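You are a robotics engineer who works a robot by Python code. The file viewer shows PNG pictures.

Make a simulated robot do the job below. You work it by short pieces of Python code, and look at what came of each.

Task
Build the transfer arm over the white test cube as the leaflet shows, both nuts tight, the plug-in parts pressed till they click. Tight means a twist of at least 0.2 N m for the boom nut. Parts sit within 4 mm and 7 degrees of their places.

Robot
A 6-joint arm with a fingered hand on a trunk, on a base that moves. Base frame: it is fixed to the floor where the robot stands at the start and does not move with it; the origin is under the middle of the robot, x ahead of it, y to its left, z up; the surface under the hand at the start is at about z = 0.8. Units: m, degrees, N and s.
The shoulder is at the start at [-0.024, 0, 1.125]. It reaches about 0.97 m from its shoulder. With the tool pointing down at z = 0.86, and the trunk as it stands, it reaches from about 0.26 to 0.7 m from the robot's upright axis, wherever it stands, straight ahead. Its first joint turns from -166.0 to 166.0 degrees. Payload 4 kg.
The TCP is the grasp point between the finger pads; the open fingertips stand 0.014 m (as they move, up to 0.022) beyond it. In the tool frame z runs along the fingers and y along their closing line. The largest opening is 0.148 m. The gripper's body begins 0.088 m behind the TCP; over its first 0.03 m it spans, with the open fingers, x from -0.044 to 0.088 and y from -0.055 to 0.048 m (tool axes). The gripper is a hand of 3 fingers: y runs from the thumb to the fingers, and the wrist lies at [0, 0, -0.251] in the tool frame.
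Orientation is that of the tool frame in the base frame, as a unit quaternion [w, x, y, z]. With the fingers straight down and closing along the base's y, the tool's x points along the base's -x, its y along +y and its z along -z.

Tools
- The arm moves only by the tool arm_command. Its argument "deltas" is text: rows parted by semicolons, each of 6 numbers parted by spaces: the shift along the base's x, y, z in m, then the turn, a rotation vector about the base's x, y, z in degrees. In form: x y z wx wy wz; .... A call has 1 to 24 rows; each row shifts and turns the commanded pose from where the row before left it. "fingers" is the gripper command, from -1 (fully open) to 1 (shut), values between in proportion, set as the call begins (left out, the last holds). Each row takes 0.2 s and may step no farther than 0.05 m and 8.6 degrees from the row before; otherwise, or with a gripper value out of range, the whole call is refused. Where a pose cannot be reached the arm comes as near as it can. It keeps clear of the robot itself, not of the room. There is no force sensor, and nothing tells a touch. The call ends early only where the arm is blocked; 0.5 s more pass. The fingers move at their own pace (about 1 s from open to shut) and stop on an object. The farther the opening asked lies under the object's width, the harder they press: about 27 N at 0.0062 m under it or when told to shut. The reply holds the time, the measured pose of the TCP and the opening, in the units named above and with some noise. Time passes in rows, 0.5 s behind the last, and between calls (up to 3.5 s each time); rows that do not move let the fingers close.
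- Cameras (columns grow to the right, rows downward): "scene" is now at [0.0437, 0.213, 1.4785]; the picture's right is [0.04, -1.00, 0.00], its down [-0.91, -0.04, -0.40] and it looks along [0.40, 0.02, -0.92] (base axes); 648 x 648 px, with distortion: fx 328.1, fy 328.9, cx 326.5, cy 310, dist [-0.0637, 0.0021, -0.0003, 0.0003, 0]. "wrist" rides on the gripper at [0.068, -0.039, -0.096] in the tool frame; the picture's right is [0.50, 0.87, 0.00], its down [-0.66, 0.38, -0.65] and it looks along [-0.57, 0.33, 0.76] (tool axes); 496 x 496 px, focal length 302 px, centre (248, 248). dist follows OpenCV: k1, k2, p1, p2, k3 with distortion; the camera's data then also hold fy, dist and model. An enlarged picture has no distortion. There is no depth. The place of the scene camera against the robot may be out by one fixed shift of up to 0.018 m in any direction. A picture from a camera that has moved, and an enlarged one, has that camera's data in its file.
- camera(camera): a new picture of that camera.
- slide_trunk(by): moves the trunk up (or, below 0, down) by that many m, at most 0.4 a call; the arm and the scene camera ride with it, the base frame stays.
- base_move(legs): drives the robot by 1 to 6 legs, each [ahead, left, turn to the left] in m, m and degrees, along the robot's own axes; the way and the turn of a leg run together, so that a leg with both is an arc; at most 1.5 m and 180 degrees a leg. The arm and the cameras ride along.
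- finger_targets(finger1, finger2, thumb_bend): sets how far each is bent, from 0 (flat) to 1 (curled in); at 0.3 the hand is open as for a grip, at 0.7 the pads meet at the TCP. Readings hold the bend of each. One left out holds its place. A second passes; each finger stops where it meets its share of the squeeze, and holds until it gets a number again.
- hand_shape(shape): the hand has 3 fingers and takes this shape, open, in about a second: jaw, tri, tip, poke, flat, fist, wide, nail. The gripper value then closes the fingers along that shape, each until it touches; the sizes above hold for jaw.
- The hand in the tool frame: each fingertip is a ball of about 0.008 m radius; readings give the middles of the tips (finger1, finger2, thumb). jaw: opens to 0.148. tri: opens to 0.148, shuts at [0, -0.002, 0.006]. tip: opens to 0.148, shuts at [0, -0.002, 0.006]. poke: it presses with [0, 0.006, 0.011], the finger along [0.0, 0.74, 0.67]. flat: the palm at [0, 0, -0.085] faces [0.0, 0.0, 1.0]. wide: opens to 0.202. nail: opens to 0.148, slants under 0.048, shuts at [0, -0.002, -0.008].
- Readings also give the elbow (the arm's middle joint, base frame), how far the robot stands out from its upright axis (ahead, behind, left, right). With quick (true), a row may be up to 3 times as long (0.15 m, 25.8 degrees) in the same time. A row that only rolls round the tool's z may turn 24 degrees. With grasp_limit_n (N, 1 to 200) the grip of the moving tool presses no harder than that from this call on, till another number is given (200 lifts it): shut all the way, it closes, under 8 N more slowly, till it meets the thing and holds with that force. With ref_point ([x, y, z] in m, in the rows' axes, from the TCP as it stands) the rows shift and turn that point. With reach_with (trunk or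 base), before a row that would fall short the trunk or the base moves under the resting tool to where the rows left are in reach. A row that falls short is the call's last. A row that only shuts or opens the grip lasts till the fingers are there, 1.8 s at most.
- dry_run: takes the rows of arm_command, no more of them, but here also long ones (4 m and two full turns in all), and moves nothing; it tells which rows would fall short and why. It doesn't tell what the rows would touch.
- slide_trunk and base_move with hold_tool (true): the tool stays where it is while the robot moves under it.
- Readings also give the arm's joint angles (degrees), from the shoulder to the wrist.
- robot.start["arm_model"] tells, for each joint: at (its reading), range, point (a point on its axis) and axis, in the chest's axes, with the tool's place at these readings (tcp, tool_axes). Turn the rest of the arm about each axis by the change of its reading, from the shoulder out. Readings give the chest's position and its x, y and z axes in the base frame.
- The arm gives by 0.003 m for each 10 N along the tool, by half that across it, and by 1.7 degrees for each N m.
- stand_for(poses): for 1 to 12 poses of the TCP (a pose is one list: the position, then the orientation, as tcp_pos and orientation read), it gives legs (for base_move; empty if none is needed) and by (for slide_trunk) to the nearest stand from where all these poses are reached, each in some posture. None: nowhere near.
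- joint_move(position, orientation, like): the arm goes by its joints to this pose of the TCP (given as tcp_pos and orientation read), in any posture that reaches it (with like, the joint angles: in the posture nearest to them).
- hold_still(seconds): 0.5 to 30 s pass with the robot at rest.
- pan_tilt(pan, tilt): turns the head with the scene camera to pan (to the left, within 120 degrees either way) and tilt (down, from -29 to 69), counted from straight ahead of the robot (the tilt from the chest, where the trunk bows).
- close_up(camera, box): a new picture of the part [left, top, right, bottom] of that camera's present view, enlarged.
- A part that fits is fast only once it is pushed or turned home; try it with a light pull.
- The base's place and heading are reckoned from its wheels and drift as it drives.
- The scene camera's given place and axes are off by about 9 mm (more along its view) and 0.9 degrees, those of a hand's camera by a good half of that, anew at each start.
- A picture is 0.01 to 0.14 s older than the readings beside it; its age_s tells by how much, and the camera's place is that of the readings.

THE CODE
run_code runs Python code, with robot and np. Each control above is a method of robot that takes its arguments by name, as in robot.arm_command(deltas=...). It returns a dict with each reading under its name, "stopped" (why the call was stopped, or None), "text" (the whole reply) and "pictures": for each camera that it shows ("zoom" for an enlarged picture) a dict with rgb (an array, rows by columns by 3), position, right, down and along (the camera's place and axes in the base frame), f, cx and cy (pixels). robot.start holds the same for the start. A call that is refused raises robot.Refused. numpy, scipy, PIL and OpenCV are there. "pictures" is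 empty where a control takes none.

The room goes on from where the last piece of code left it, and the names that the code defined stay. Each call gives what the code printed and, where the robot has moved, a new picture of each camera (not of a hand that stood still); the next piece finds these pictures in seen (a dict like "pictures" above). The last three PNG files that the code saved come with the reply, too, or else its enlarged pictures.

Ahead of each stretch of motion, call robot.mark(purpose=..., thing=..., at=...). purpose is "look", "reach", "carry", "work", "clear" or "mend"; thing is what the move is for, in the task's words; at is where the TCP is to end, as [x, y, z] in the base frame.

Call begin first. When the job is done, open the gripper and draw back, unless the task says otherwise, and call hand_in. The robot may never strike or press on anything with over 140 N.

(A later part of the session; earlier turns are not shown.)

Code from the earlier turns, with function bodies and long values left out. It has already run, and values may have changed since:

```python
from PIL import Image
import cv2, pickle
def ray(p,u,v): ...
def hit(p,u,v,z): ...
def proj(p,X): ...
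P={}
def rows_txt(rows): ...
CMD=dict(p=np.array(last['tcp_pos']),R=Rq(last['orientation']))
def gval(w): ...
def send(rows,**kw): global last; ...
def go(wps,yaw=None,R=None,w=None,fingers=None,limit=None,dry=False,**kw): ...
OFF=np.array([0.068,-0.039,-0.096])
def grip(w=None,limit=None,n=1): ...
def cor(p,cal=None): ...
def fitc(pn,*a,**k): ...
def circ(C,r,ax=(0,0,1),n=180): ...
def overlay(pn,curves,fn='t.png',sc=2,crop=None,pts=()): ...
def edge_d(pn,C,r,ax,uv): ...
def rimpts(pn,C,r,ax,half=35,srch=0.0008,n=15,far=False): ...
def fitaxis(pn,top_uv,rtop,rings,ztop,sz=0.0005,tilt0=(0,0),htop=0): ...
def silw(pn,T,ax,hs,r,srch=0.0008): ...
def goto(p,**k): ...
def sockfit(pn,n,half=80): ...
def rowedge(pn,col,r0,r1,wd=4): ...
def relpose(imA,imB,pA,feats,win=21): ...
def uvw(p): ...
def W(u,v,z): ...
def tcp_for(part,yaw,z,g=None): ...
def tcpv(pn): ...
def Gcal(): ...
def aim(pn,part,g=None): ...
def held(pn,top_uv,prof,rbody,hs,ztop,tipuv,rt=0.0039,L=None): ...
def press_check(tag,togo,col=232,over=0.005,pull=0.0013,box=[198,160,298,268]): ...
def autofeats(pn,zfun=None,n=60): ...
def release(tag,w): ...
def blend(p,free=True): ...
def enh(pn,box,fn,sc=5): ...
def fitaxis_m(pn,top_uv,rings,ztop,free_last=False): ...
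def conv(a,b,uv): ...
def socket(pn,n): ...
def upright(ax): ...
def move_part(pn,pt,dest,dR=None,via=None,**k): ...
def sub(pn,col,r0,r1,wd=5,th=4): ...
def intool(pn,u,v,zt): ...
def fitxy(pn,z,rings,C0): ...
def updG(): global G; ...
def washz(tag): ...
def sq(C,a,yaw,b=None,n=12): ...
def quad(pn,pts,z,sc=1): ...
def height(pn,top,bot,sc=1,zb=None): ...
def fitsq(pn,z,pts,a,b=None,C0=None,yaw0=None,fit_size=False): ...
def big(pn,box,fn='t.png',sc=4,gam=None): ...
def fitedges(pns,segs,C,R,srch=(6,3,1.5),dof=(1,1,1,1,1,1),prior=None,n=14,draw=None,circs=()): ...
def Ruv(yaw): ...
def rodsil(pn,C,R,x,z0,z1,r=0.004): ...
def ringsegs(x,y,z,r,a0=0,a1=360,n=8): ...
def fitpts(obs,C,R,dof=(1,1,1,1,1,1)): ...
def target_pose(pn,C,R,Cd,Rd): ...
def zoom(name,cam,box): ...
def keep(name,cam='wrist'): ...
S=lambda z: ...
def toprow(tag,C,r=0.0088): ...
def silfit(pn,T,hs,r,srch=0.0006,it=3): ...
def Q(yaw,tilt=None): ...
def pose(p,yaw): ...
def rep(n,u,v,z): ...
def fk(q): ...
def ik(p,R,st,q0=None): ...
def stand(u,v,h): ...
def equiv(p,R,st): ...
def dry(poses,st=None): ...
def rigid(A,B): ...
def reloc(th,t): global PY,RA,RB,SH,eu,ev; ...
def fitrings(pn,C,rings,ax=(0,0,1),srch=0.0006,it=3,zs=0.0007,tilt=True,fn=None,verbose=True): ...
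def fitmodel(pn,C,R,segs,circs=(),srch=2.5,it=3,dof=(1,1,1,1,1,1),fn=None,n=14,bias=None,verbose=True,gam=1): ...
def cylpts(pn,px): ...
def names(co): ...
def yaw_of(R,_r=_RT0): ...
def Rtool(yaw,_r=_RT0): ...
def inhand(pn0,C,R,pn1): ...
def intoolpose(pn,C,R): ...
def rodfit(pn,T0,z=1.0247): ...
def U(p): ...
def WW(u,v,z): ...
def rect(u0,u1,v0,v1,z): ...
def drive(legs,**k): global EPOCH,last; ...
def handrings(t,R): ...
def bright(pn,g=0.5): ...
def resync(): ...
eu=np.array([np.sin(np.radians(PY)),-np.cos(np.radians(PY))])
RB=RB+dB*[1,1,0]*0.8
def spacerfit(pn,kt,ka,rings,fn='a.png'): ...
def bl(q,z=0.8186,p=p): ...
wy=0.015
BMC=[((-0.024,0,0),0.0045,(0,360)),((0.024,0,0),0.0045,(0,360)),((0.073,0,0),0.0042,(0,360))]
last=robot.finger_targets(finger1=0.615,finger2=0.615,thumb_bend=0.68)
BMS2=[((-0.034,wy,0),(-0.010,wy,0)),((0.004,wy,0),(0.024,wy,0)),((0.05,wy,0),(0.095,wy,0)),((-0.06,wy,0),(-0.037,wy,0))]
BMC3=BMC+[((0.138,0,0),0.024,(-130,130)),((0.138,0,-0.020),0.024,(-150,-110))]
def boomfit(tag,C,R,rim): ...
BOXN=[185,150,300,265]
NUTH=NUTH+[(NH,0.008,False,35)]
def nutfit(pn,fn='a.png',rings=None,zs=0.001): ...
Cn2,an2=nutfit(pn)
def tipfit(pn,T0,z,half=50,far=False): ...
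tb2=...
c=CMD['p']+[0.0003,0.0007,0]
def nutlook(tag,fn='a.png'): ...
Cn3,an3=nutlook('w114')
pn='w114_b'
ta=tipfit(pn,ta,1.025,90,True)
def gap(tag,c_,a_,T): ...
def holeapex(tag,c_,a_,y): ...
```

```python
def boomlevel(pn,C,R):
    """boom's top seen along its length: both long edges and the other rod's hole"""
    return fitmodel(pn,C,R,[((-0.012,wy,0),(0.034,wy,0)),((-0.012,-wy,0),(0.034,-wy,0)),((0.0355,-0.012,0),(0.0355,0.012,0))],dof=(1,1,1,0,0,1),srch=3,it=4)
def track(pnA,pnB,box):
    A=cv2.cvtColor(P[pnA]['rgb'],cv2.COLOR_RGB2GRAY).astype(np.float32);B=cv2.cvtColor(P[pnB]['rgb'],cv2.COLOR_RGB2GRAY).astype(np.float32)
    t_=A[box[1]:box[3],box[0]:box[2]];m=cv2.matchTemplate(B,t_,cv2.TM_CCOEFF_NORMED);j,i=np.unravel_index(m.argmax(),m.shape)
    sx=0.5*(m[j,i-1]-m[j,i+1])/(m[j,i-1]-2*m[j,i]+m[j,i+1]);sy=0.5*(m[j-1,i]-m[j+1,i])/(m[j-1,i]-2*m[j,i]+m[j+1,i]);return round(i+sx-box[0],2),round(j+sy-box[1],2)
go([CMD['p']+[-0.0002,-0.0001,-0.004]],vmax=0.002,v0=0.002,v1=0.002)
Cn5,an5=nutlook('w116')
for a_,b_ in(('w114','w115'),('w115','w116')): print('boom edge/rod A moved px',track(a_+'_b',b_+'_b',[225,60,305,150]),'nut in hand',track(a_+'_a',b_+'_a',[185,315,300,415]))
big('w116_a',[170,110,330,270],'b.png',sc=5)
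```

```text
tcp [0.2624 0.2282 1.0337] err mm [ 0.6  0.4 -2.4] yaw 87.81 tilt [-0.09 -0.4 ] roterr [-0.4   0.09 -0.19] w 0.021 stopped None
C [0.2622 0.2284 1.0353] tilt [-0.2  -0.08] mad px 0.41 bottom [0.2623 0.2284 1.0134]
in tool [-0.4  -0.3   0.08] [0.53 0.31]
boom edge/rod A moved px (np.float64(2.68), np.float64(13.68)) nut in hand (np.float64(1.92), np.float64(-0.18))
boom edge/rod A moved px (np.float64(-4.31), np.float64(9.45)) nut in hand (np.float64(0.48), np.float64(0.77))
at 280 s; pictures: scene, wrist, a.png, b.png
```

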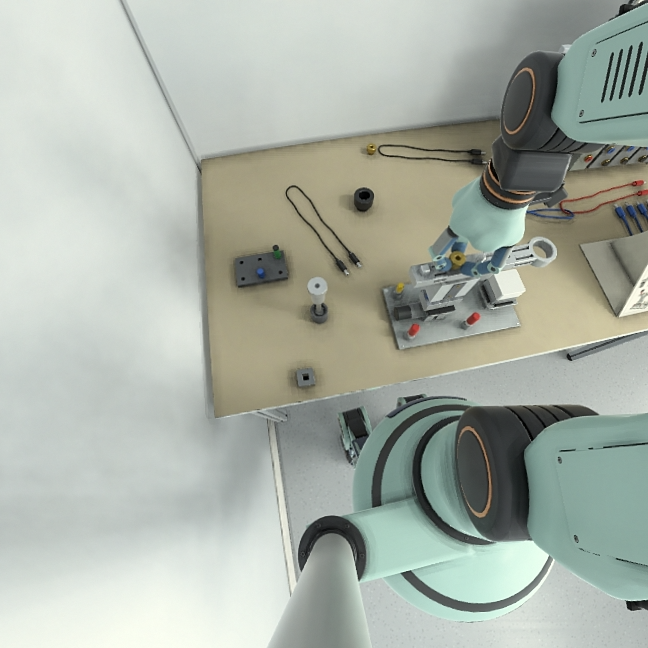

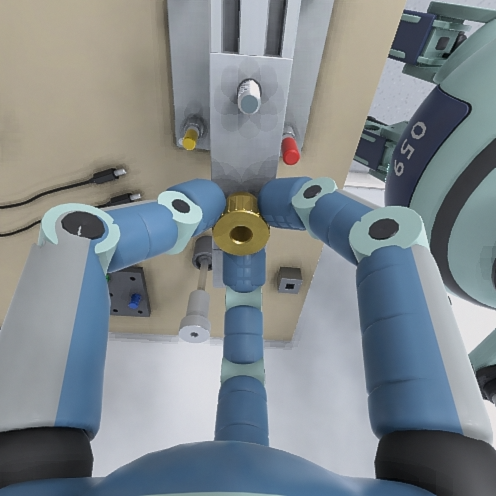

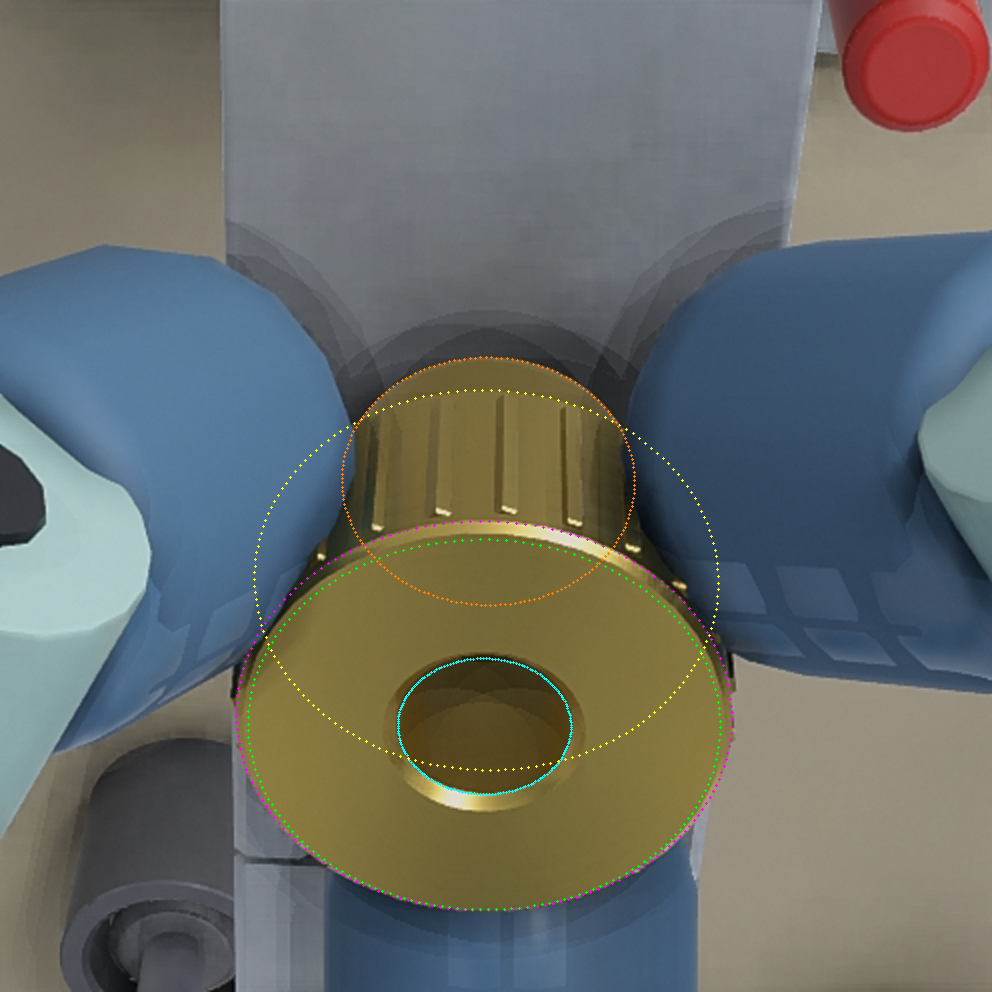

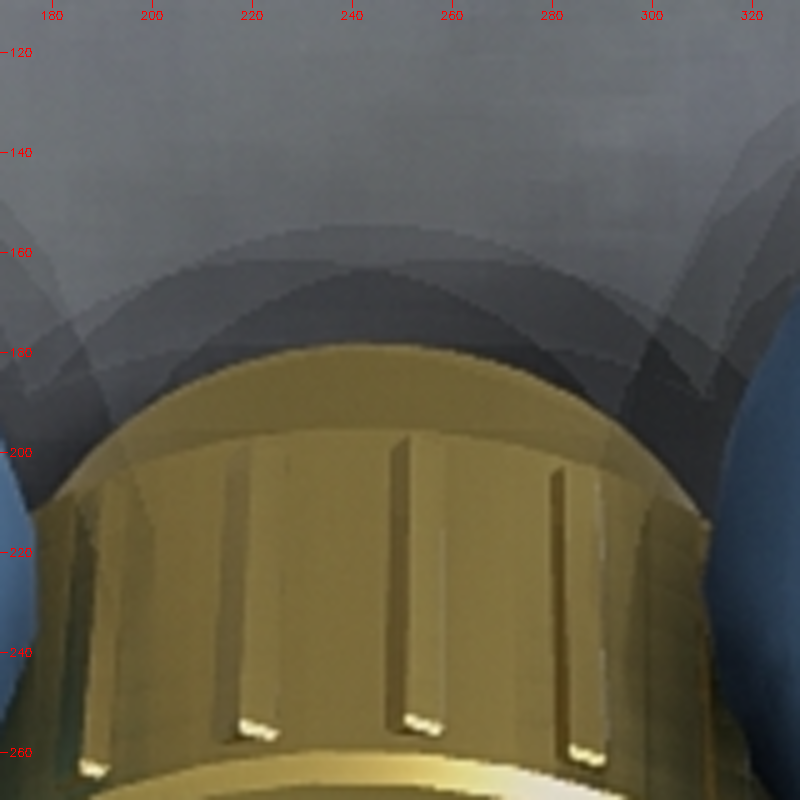

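```python
def camshift(pa,pb,feats):
    A=cv2.cvtColor(P[pa]['rgb'],cv2.COLOR_RGB2GRAY);B=cv2.cvtColor(P[pb]['rgb'],cv2.COLOR_RGB2GRAY)
    return relpose(P[pa]['rgb'],P[pb]['rgb'],cor(P[pa]),feats,win=25)
ft=[(91,233,0.856),(381,273,0.867),(52,242,0.808),(105,175,0.826),(374,205,0.826),(66,228,0.808),(408,270,0.808),(75,235,0.856),(400,285,0.867)]
print(camshift('w114_b','w115_b',ft))
ft2=[(u+(0 if u<200 else 3),v+8,z) for u,v,z in ft];print(camshift('w115_b','w116_b',ft2))
for k in('w113','w114','w115','w116'):print(k,P[k+'_a']['read'],P[k+'_a']['rawpos']-P[k+'_a']['Rt'].apply(OFF),P[k+'_a']['cmd'])
zoom('s28_a','scene',[430,230,490,290]);big('s28_a',[0,0,648,648],'c.png',sc=1)
Image.fromarray(np.hstack([P['w115_b']['rgb'],P['w116_b']['rgb']])).save('a.png')
```

```text
(array([ 0.0428, -0.1101, -0.0141]), array([ 0.1973, -0.7878, -3.8098]), np.float64(0.06679765396458492))
(array([-0.2316, -0.1631,  0.0603]), array([-1.2879,  0.7376, -4.1545]), np.float64(0.08620254727676979))
w113 [0.2615 0.2264 1.0563] [0.2607 0.2277 1.0577] [0.2619 0.2274 1.0581]
w114 [0.261  0.2273 1.0425] [0.2615 0.2287 1.0441] [0.2622 0.2281 1.0441]
w115 [0.2614 0.2282 1.0389] [0.2614 0.229  1.0388] [0.262  0.2279 1.0401]
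w116 [0.2624 0.2282 1.0337] [0.2617 0.2283 1.0349] [0.2618 0.2278 1.0361]
at 280 s; pictures: c.png, a.png
```

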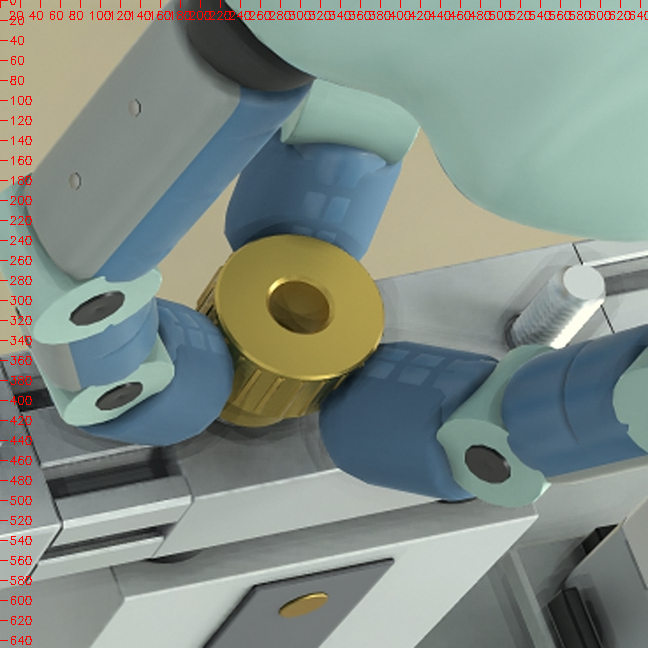

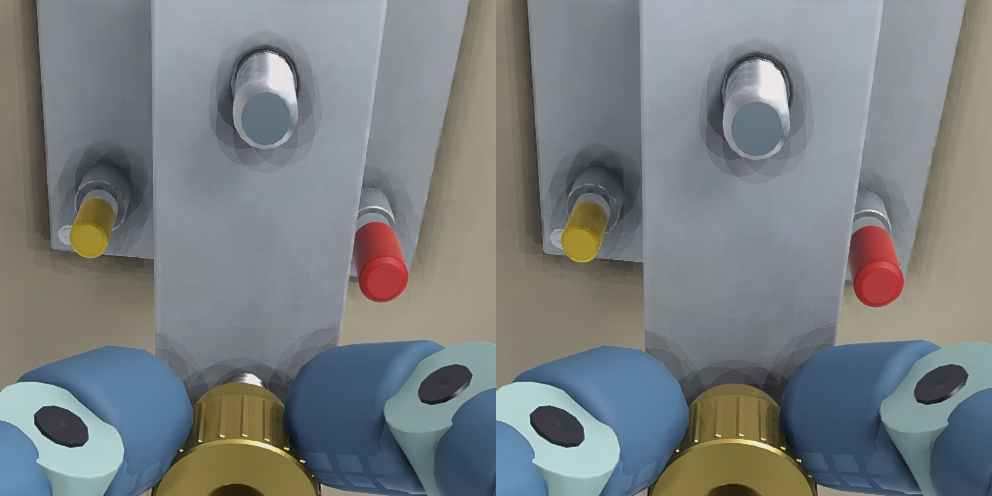

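```python
go([CMD['p']+[0,0,-0.003]],vmax=0.0015,v0=0.0015,v1=0.0015)
Cn6,an6=nutlook('w117')
ft3=[(u+(-4 if u<200 else 2),v+13,z) for u,v,z in ft];print(camshift('w116_b','w117_b',ft3))
print('rod A moved px',track('w116_b','w117_b',[225,70,305,165]),'nut in hand',track('w116_a','w117_a',[185,315,300,415]))
zoom('s29_a','scene',[430,230,490,290]);print('nut in head camera',track('s28_a','s29_a',[250,260,350,350]));big('s29_a',[0,0,648,648],'c.png',sc=1)
```

```text
tcp [0.2613 0.2283 1.0331] err mm [-0.5  0.5  0. ] yaw 87.81 tilt [-0.01 -0.32] roterr [-0.32  0.01 -0.19] w 0.0216 stopped None
C [0.2625 0.227  1.0348] tilt [0.21 0.99] mad px 1.55 bottom [0.2624 0.2266 1.0129]
in tool [ 0.98 -0.97 -1.66] [-0.56 -0.13]
(array([-0.0267, -0.1703,  0.0496]), array([ 0.1234, -0.2347, -0.8853]), np.float64(0.1196756587752077))
rod A moved px (np.float64(0.12), np.float64(3.9)) nut in hand (np.float64(-0.74), np.float64(8.08))
nut in head camera (np.float64(1.66), np.float64(-3.38))
at 281 s; pictures: scene, wrist, a.png, c.png
```

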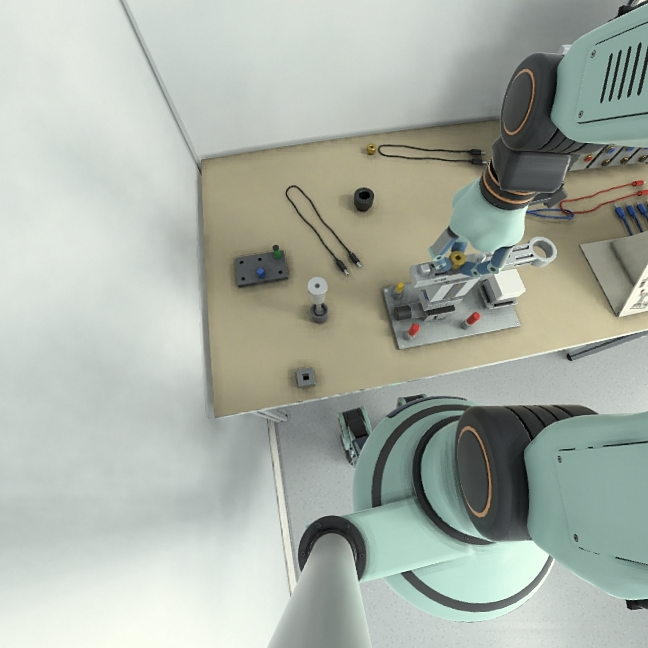

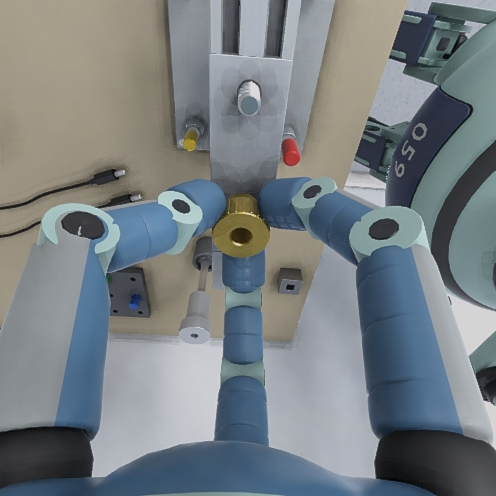

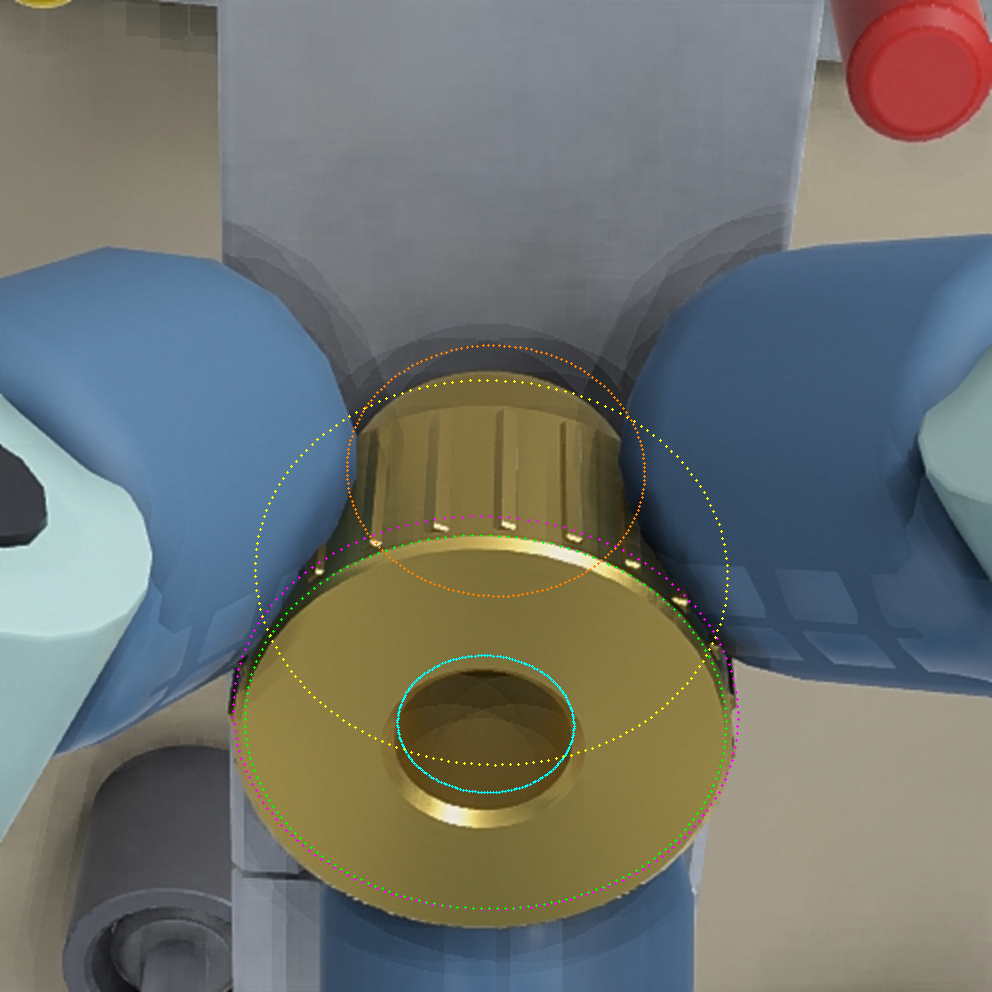

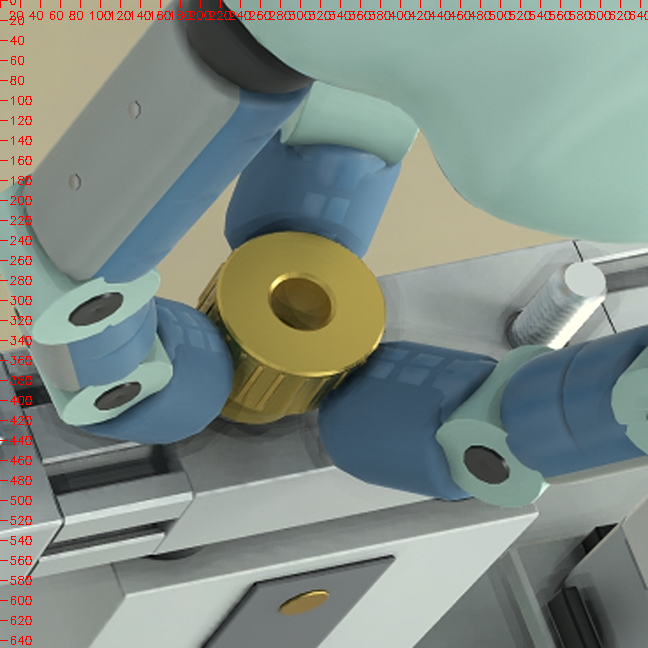

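```python
def roll(total,dz=0,step=24,**kw):
    """turn the hand about the vertical by total degrees (clockwise below 0), easing in and out"""
    a=abs(total)
    for n in range(1,40):
        k=np.arange(n);st_=np.minimum(np.minimum(10+10*k,10+10*k[::-1]),step)
        if st_.sum()>=a:break
    st_=st_*a/st_.sum()
    rows=[[0,0,dz*s/a,0,0,np.sign(total)*s] for s in st_]
    if kw.pop('dry',False):print(len(rows),robot.dry_run(deltas=rows_txt(rows))['text'].split('\n')[0]);return
    r=send(rows,**kw);print(r['joint angles'][-1],r["joints allow a turn about the tool's z of"],r['fingertips']);return r
roll(-334,dry=True)
roll(-334)
zoom('w118_a','wrist',BOXN);zoom('w118_b','wrist',[170,60,320,230]);zoom('s30_a','scene',[430,230,490,290])
big('w118_a',[0,0,496,496],'a.png',sc=2);big('s30_a',[0,0,648,648],'c.png',sc=1)
```

```text
16 every row is in reach
tcp [0.2623 0.228  1.0314] err mm [ 0.5  0.2 -1.7] yaw 113.83 tilt [ 0. -0.] roterr [-0.    0.   -0.17] w 0.0219 stopped None
165.3 [0.0, -330.0] [[0.0142, 0.0079, 0.0047], [-0.0152, 0.009, 0.0046], [0.0, -0.0176, 0.0049]]
at 284 s; pictures: scene, wrist, a.png, c.png
```

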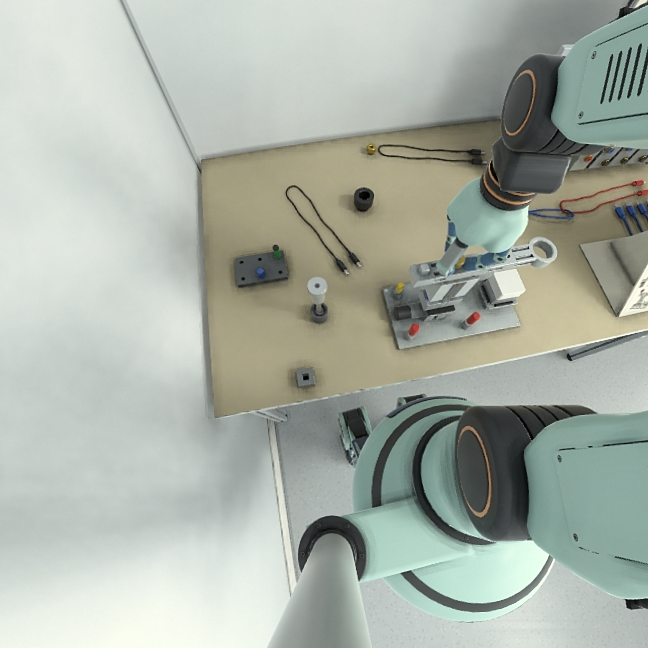

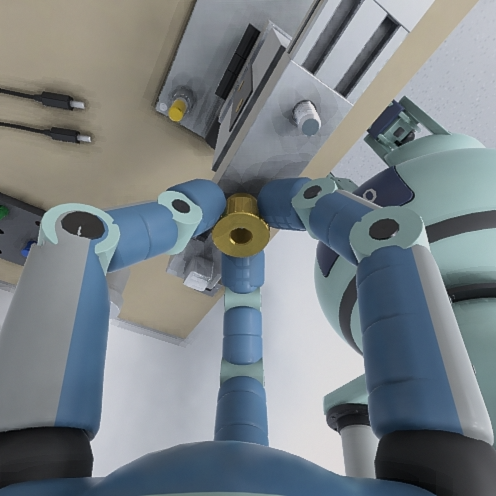

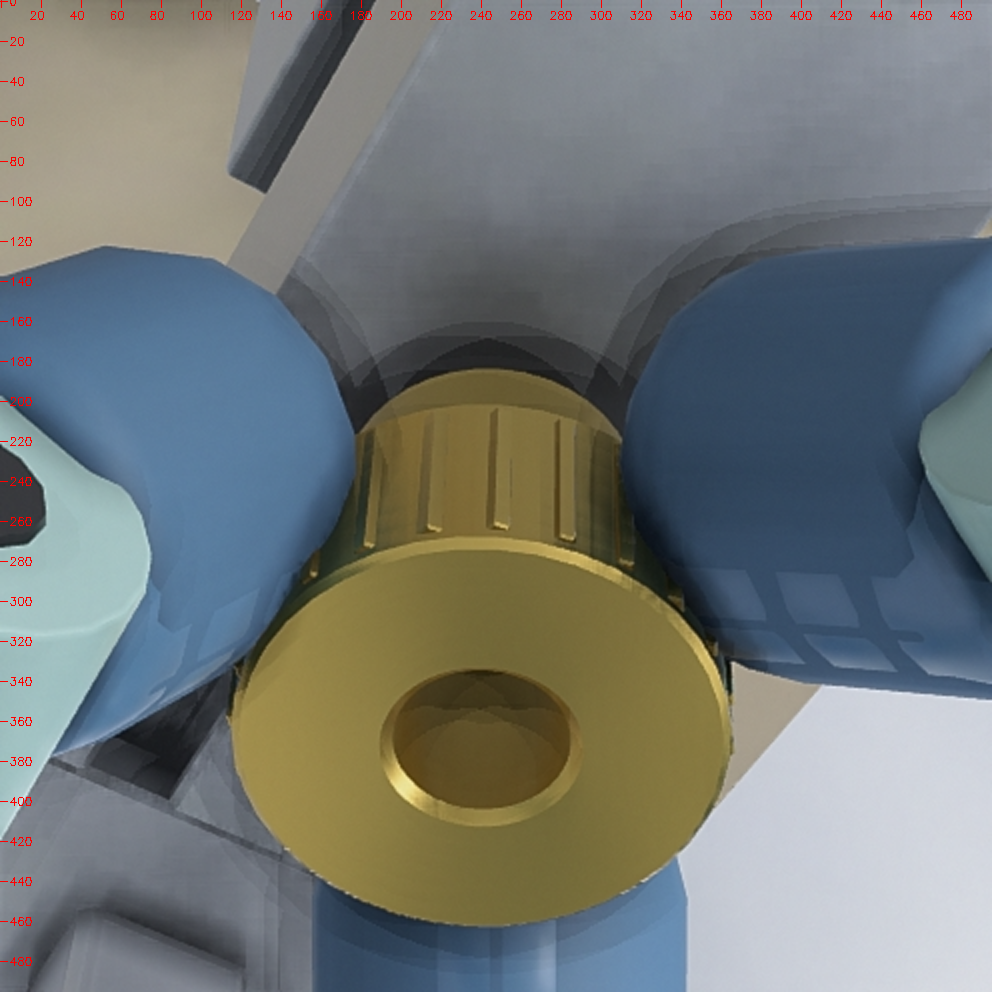

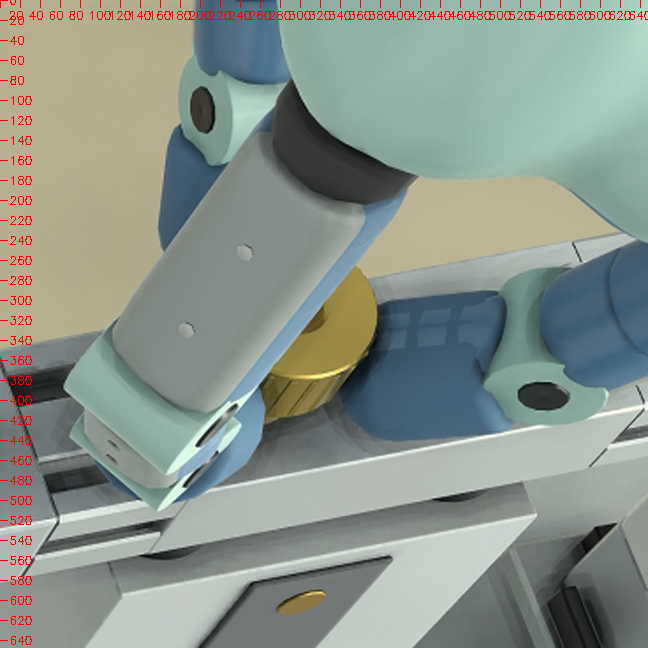

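```python
def nuth(pn,q0,arc,ref='s29_a',refbox=[240,545,400,640],xy=None,fn=None):
    """height of the nut's top over the boom's top in a head-camera close-up; the picture is pinned to the body's panel"""
    sh=np.array(track(ref,pn,refbox)) if pn!=ref else np.zeros(2)
    q=dict(P[ref]);q['rgb']=cv2.warpAffine(P[pn]['rgb'],np.float32([[1,0,-sh[0]],[0,1,-sh[1]]]),(648,648),flags=cv2.INTER_CUBIC);P['s29_t']=q
    p=cor(q);f=fitc('s29_t',hit(p,*q0,1.035),0.012,srch=0.0012,arc=arc,fixr=True,it=4)
    if fn:overlay('s29_t',[circ(f['C'],0.012)],fn,sc=2,crop=[150,180,450,480])
    return f['uv'],sh,f['mad']
u0=nuth('s29_a',(301,303),(0,360),fn='a.png');u1=nuth('s30_a',(293,309),(-170,10),fn='b.png');u00=nuth('s28_a',(301,303),(0,360));u0b=nuth('s29_a',(301,303),(-170,10))
p=cor(P['s29_a']);C_=hit(p,*u0[0],1.035);dz=(proj(p,C_-[0,0,0.001])-proj(p,C_))[0];print(u00,u0,u0b,u1,dz,(u1[0]-u0b[0])@dz/(dz@dz))
```

```text
(array([300.552 , 303.2208]), array([-1.3,  2.8]), np.float64(0.03601821756030865)) (array([300.8873, 302.6756]), array([0., 0.]), np.float64(0.042074134406889716)) (array([300.8926, 302.9362]), array([0., 0.]), np.float64(0.03787294082638601)) (array([294.5177, 305.197 ]), array([-2.04,  0.04]), np.float64(0.051916176960053684)) [-2.5685  3.5799] 1.2603686956907605
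at 284 s; pictures: a.png, b.png
```

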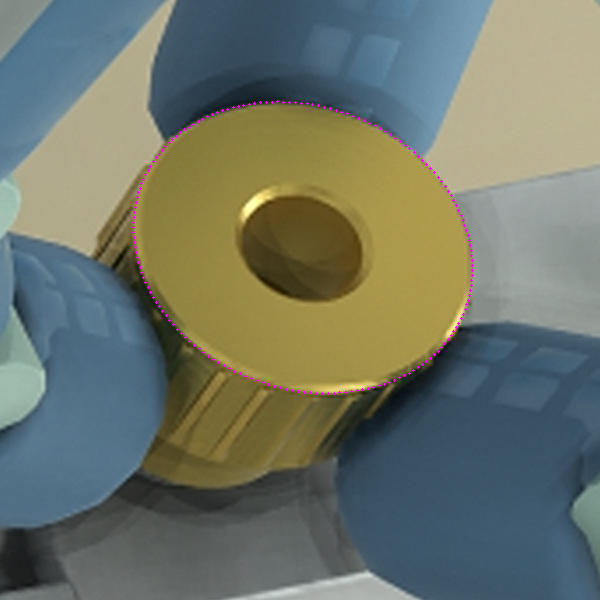

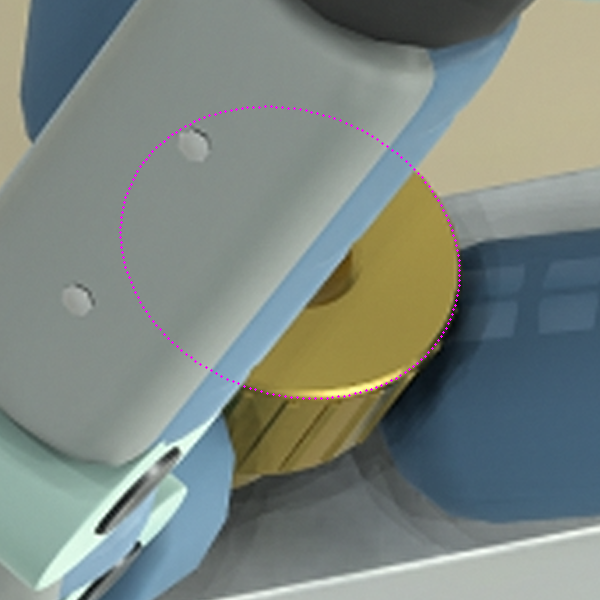

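```python
def rollrows(total,step=24):
    a=abs(total)
    for n in range(1,40):
        k=np.arange(n);st_=np.minimum(np.minimum(12+12*k,12+12*k[::-1]),step)
        if st_.sum()>=a:break
    return [[0,0,0,0,0,np.sign(total)*s] for s in st_*a/st_.sum()]
def back(total,shift=(0,0,0),w=0.031):
    r=send([list(shift)+[0,0,0],[0]*6]+rollrows(total),fingers=gval(w));print(r['joint angles'][-1],r['fingertips'])
def stroke(total,limit=14,step=24):
    grip(limit=limit);r=send(rollrows(-total,step));print(r['joint angles'][-1],r['fingertips'],r['bend'])
back(334,(0,0,0.0005))
zoom('w119_a','wrist',BOXN);zoom('w119_b','wrist',[170,60,320,230]);zoom('s31_a','scene',[430,230,490,290])
big('w119_a',[0,0,496,496],'a.png',sc=2);big('s31_a',[0,0,648,648],'c.png',sc=1)
```

```text
tcp [0.2617 0.2278 1.0313] err mm [-0.1  0.  -2.3] yaw 88.22 tilt [ 0.24 -0.25] roterr [-0.25 -0.24  0.22] w 0.0298 stopped None
-168.1 [[0.0193, 0.0127, 0.0064], [-0.0202, 0.0125, 0.0062], [-0.0002, -0.0232, 0.0051]]
at 289 s; pictures: scene, wrist, a.png, c.png
```

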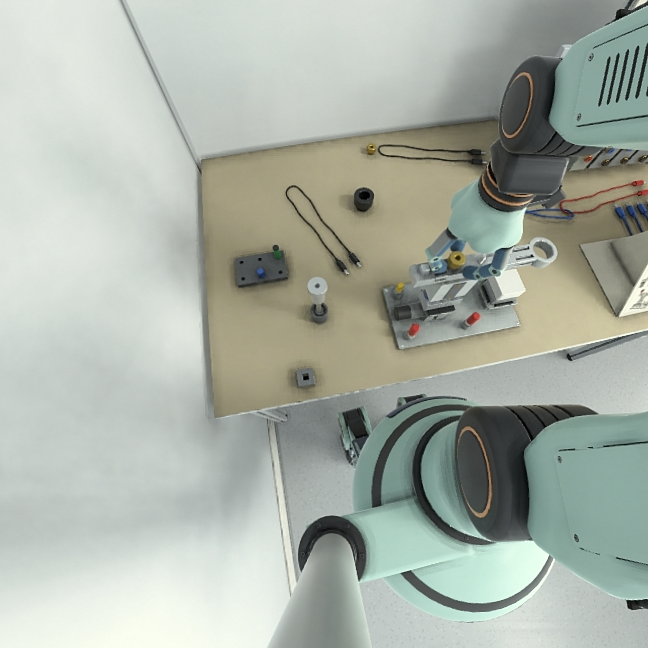

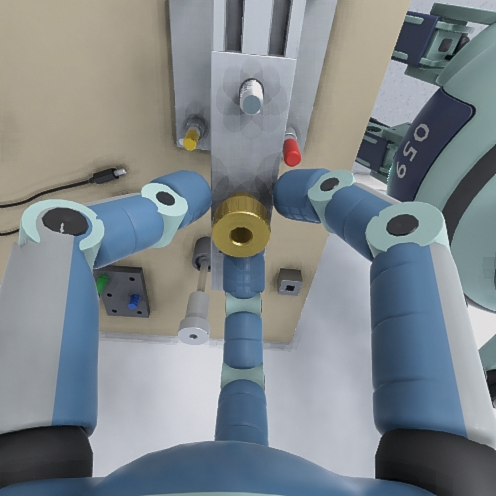

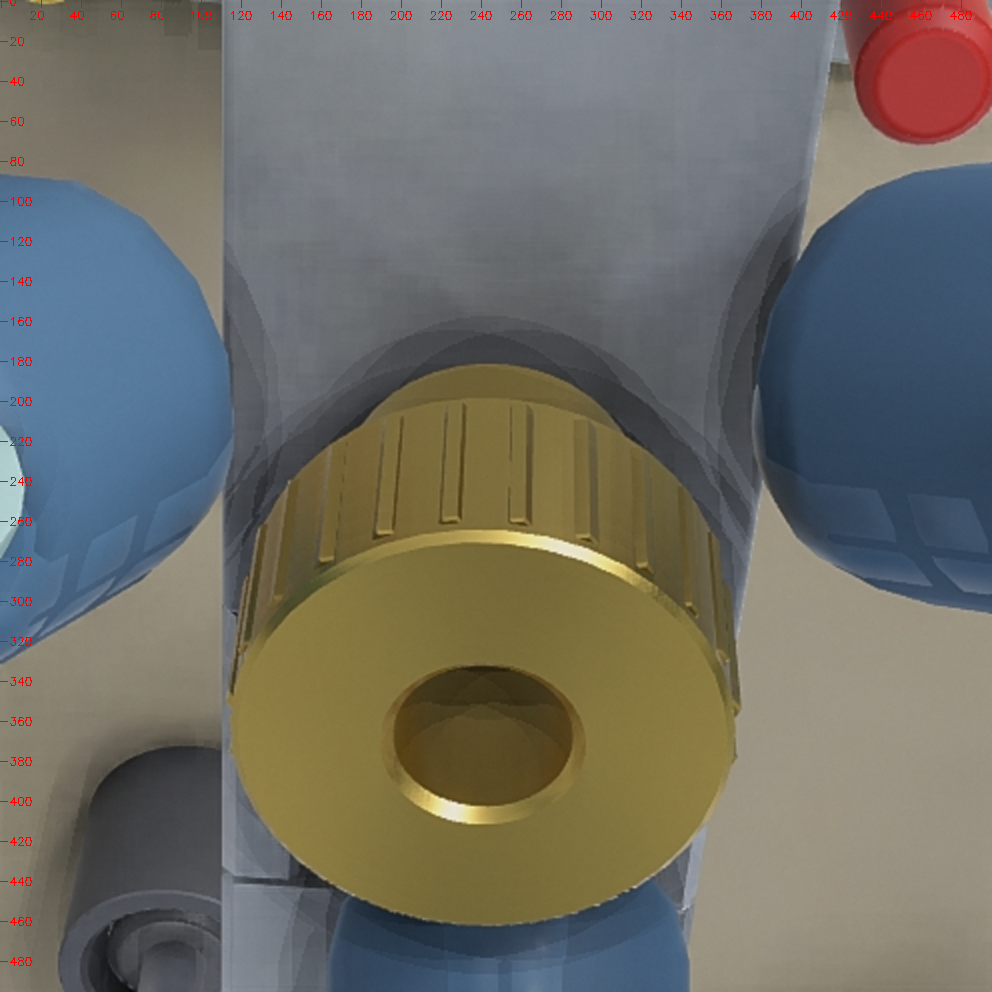

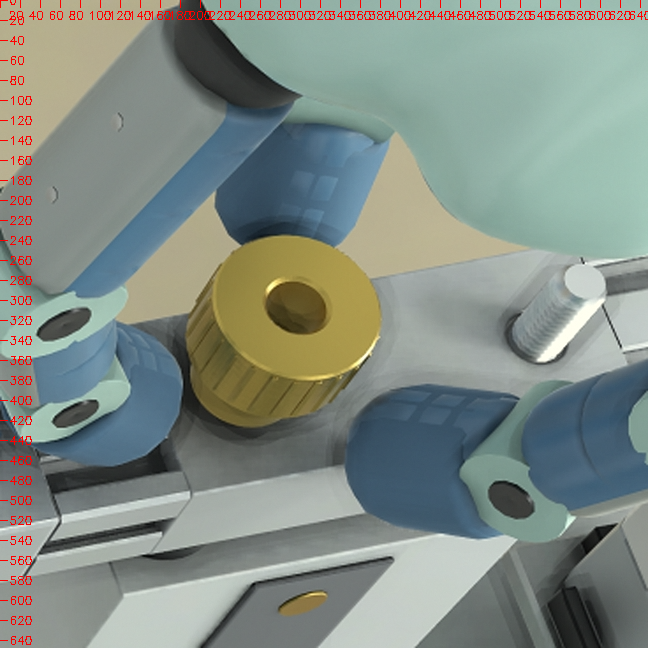

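```python
def scenegap(pn,qn,tipq,holeq,verbose=True,other=+1,C0=None):
    """nut's foot over the boom, from the other rod (tip and hole) 48 mm away along the boom"""
    p=cor(P[pn]);zb=1.009
    H=fitc(pn,hit(p,*holeq,zb),0.0047,srch=0.0006,arc=(60,290),fixr=True)['C']
    T=fitc(pn,hit(p,*tipq,zb+0.016),0.0031,srch=0.0006,fixr=True)
    N=fitc(pn,hit(p,*qn,zb+0.026),0.012,srch=0.001,fixr=True,it=4)
    def zat(uv,xy): d=ray(p,*uv);t=((xy-p['position'][:2])@d[:2])/(d[:2]@d[:2]);q=p['position']+d*t;return q[2]-zb,np.linalg.norm(q[:2]-xy)
    zt=zat(T['uv'],H[:2]);zn=zat(N['uv'],H[:2]-other*0.048*eu)
    if verbose:print('tip over boom',np.round(np.array(zt)*1e3,2),'nut top over boom',np.round(np.array(zn)*1e3,2),'gap if tip is 16',round((zn[0]-zt[0]+0.016+0.0005-0.022)*1e3,2))
    return N['uv']
YB=24.1;PY=YB;eu=np.array([np.sin(np.radians(PY)),-np.cos(np.radians(PY))]);ev=np.array([np.cos(np.radians(PY)),np.sin(np.radians(PY))]);EV=np.r_[ev,0];EU=np.r_[eu,0]
scenegap('s31_a',(296,307),(585,281),(536,336));print(nuth('s31_a',(296,307),(0,360)))
pn='w119_a';Cn,an=fitrings(pn,hit(cor(P[pn]),241,371,tcpv(pn)[2]+0.0008),NUTH,zs=0.003,tilt=False,srch=0.0006,it=4)
Cb_,Rb_=fitmodel(pn,np.r_[Cn[:2]+0.024*eu,1.0085],Ruv(YB),[((-0.012,wy,0),(0.010,wy,0)),((-0.008,-wy,0),(0.010,-wy,0)),((-0.045,wy,0),(-0.028,wy,0)),((-0.05,-wy,0),(-0.042,-wy,0))],dof=(1,0,1,0,0,1),srch=5,it=4,fn='a.png')
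print('gap',(Cn[2]-0.022-Cb_[2])*1e3)
```

```text
tip over boom [16.12  0.6 ] nut top over boom [25.85  0.08] gap if tip is 16 4.23
(array([297.4555, 305.5177]), array([-1.25,  0.86]), np.float64(0.04701117089504267))
C [0.2624 0.2277 1.0348] tilt [ 0. -0.] mad px 0.44 bottom [0.2624 0.2277 1.0129]
w119_a C [0.2717 0.2058 1.0087] uv [ 1.16 -0.5 ] yaw 23.63 tilt [0. 0.] res [-0.2, 0.1, 0.2, -0.5]
gap 4.036306631799658
at 289 s; pictures: a.png
```

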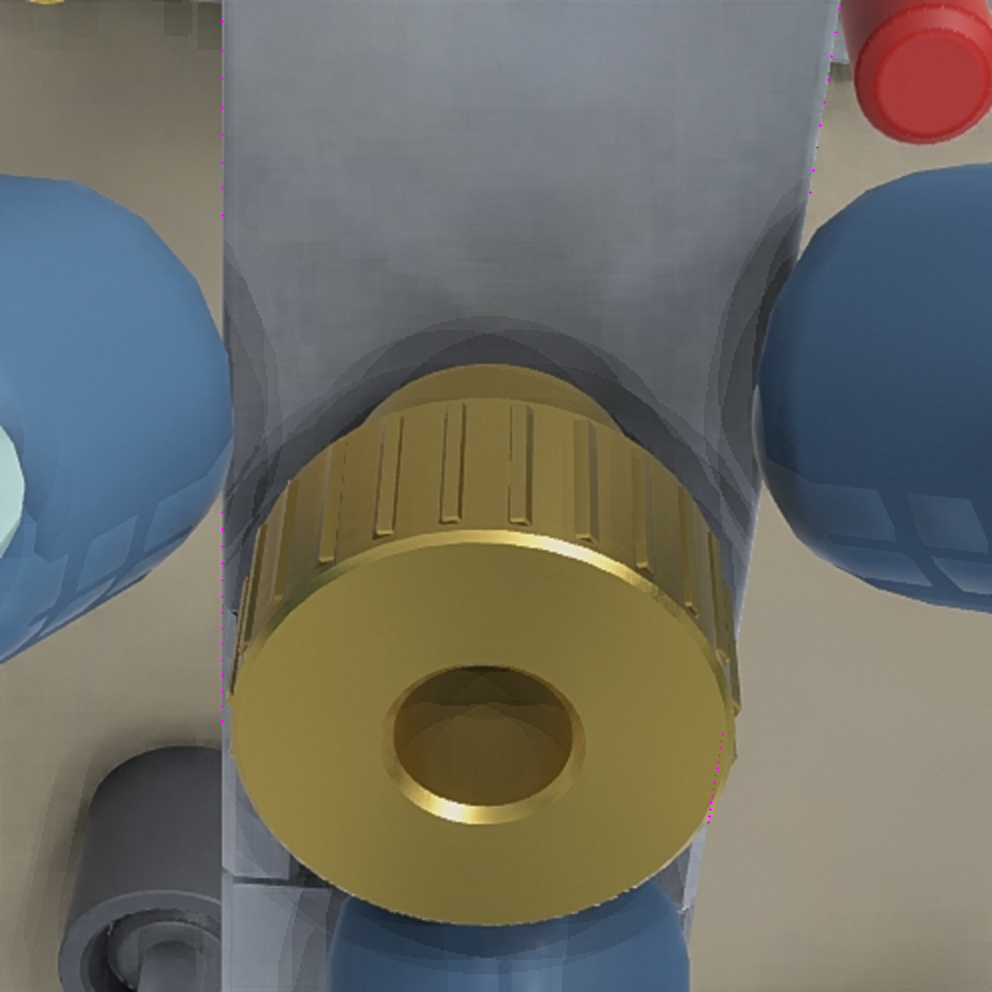

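```python
stroke(334);back(334)
zoom('s32_a','scene',[430,230,490,290]);print(nuth('s32_a',(294,310),(0,360)))
stroke(334);back(334)
zoom('s33_a','scene',[430,230,490,290]);print(nuth('s33_a',(291,314),(0,360)))
scenegap('s33_a',(291,315),(585,281),(536,336))
zoom('w122x_a','wrist',BOXN);big('w122x_a',[0,0,496,496],'a.png',sc=2);big('s33_a',[0,0,648,648],'c.png',sc=1)
```

```text
tcp [0.2629 0.2292 1.0316] err mm [ 1.1  1.4 -2. ] yaw 88.05 tilt [ 0.16 -0.33] roterr [-0.33 -0.16  0.06] w 0.0197 stopped None
tips [[0.0157, 0.0084, 0.0065], [-0.0156, 0.0092, 0.0062], [0.0003, -0.0179, 0.0057]] bend [0.65, 0.65, 0.64]
tcp [0.2601 0.2269 1.0321] err mm [-1.7 -0.9 -1.5] yaw 113.83 tilt [0.16 0.03] roterr [ 0.03 -0.16 -0.17] w 0.0196 stopped None
165.3 [[0.0133, 0.0075, 0.0066], [-0.0136, 0.0078, 0.0055], [0.0003, -0.0168, 0.0055]] [0.65, 0.66, 0.64]
tcp [0.2617 0.2274 1.0314] err mm [-0.1 -0.4 -2.2] yaw 87.89 tilt [-0.24 -0.08] roterr [-0.08  0.24 -0.11] w 0.032 stopped None
-168.8 [[0.0203, 0.012, 0.005], [-0.0189, 0.0112, 0.0059], [-0.0001, -0.023, 0.0051]]
(array([294.7265, 305.7211]), array([-3.5,  1.8]), np.float64(0.06283977534001665))
tcp [0.2615 0.2273 1.0315] err mm [-0.3 -0.5 -2.1] yaw 87.89 tilt [-0.24 -0.08] roterr [-0.08  0.24 -0.11] w 0.0206 stopped None
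tips [[0.0139, 0.0081, 0.0061], [-0.0161, 0.0088, 0.0054], [0.0003, -0.0191, 0.0058]] bend [0.66, 0.65, 0.64]
tcp [0.2628 0.2271 1.0319] err mm [ 1.  -0.7 -1.7] yaw 113.99 tilt [0.32 0.07] roterr [ 0.07 -0.32 -0.01] w 0.0212 stopped None
165.2 [[0.0137, 0.0087, 0.0051], [-0.0156, 0.0093, 0.0055], [0.0004, -0.0184, 0.0046]] [0.66, 0.65, 0.64]
tcp [0.2616 0.2287 1.031 ] err mm [-0.2  0.9 -2.6] yaw 88.06 tilt [-0.16 -0.16] roterr [-0.16  0.16  0.06] w 0.0312 stopped None
-168.7 [[0.019, 0.0119, 0.0057], [-0.0206, 0.0119, 0.0054], [-0.0003, -0.0223, 0.0063]]
(array([291.8182, 308.6019]), array([-3.64,  1.97]), np.float64(0.0841407154974527))
tip over boom [16.24  0.46] nut top over boom [25.05  1.37] gap if tip is 16 3.31
at 309 s; pictures: scene, wrist, a.png, c.png
```

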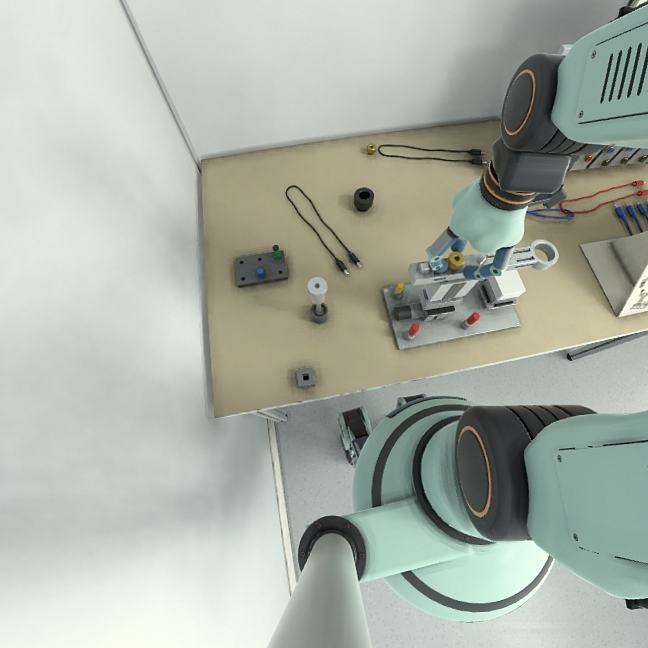

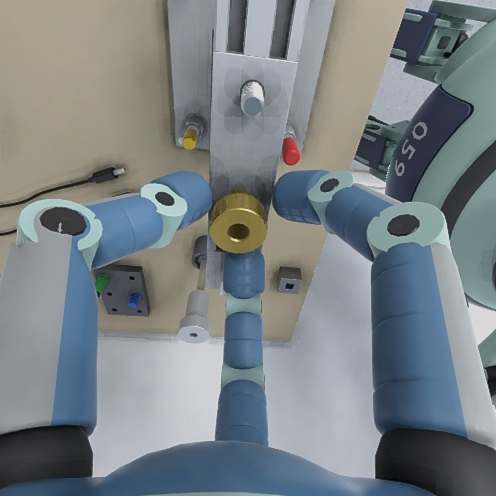

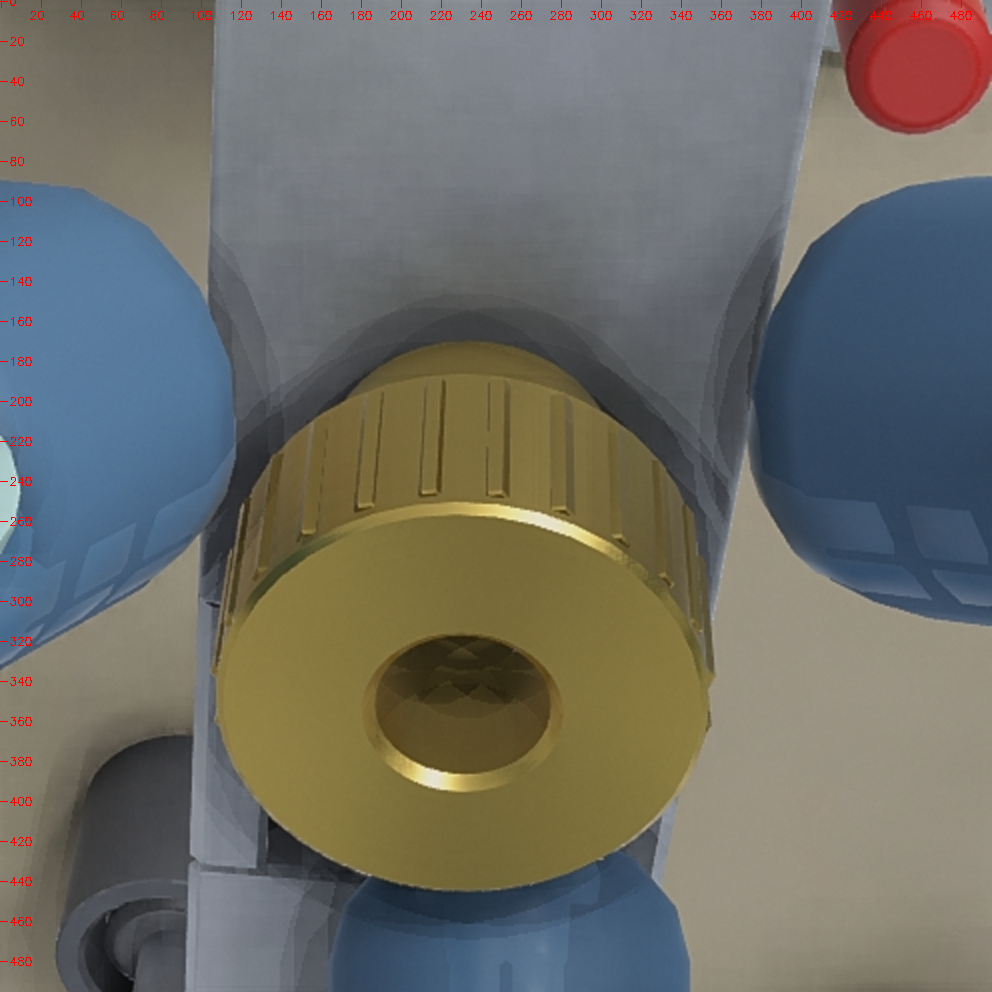

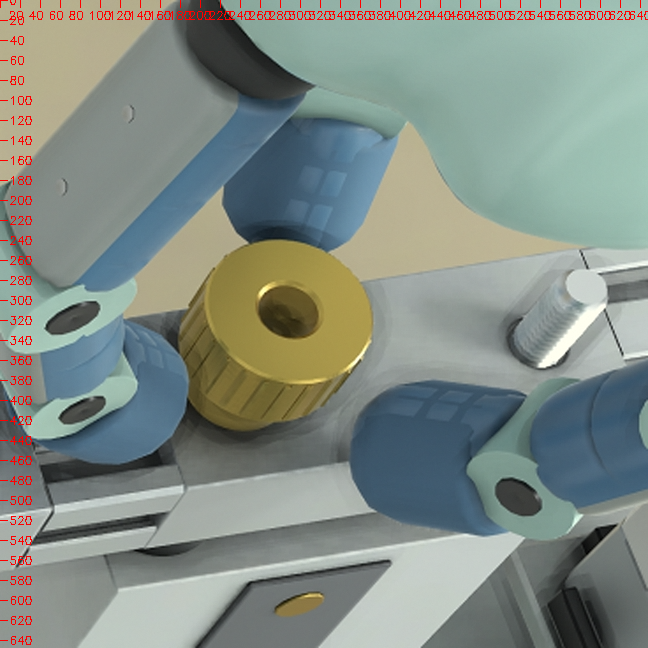

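```python
c_,a_=nutlook('w200',fn='a.png')
zoom('s34_a','scene',[430,230,490,290])
from PIL import Image
Image.fromarray(P['s34_a']['rgb']).save('b.png')
r_=robot.camera(camera='wrist');Image.fromarray(r_['pictures']['wrist']['rgb']).resize((992,992),Image.BICUBIC).save('c.png')
print(BMS2,BMC,BMC3,NUTH)
print(last['text'])
```

```text
C [0.2637 0.2264 1.0358] tilt [-1.24 -0.95] mad px 0.66 bottom [0.2642 0.2268 1.0139]
in tool [ 1.55 -2.05 -2.71] [1.03 1.49]
[((-0.034, 0.015, 0), (-0.01, 0.015, 0)), ((0.004, 0.015, 0), (0.024, 0.015, 0)), ((0.05, 0.015, 0), (0.095, 0.015, 0)), ((-0.06, 0.015, 0), (-0.037, 0.015, 0))] [((-0.024, 0, 0), 0.0045, (0, 360)), ((0.024, 0, 0), 0.0045, (0, 360)), ((0.073, 0, 0), 0.0042, (0, 360))] [((-0.024, 0, 0), 0.0045, (0, 360)), ((0.024, 0, 0), 0.0045, (0, 360)), ((0.073, 0, 0), 0.0042, (0, 360)), ((0.138, 0, 0), 0.024, (-130, 130)), ((0.138, 0, -0.02), 0.024, (-150, -110))] [(0.0006, 0.012, True, 110), (0.0, 0.0114, False, 45), (0.0006, 0.0042, True, 80), (0.012, 0.012, False, 22), (np.float64(0.021879583871444903), 0.008, False, 35)]
clock: 308.9
tcp_pos: [0.2616, 0.2287, 1.031]
orientation: [-0.002, -0.695, 0.719, 0.0]
width: 0.0312
shape: jaw
bend: [0.62, 0.62, 0.61]
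fingertips: [[0.019, 0.0119, 0.0057], [-0.0206, 0.0119, 0.0054], [-0.0003, -0.0223, 0.0063]]
joint angles: [12.8, -11.5, 0.0, 139.2, 2.3, 45.1, -168.7]
elbow: [-0.0017, 0.1836, 1.499]
joints allow a turn about the tool's z of: [340.0, 0.0]
trunk travel left (down, up): [-0.275, 0.042]
robot x, y, heading: [0.0047, 0.1808, 23.8]
stands out: [0.315, 0.278, 0.343, 0.26]
chest position: [-0.0406, 0.1577, 1.1272]
chest axes: [[0.9077, 0.3983, -0.1322], [-0.4018, 0.9157, 0.0], [0.1211, 0.0531, 0.9912]]
head pan, tilt: [-12.0, 68.7]
at 309 s; pictures: a.png, b.png, c.png
```

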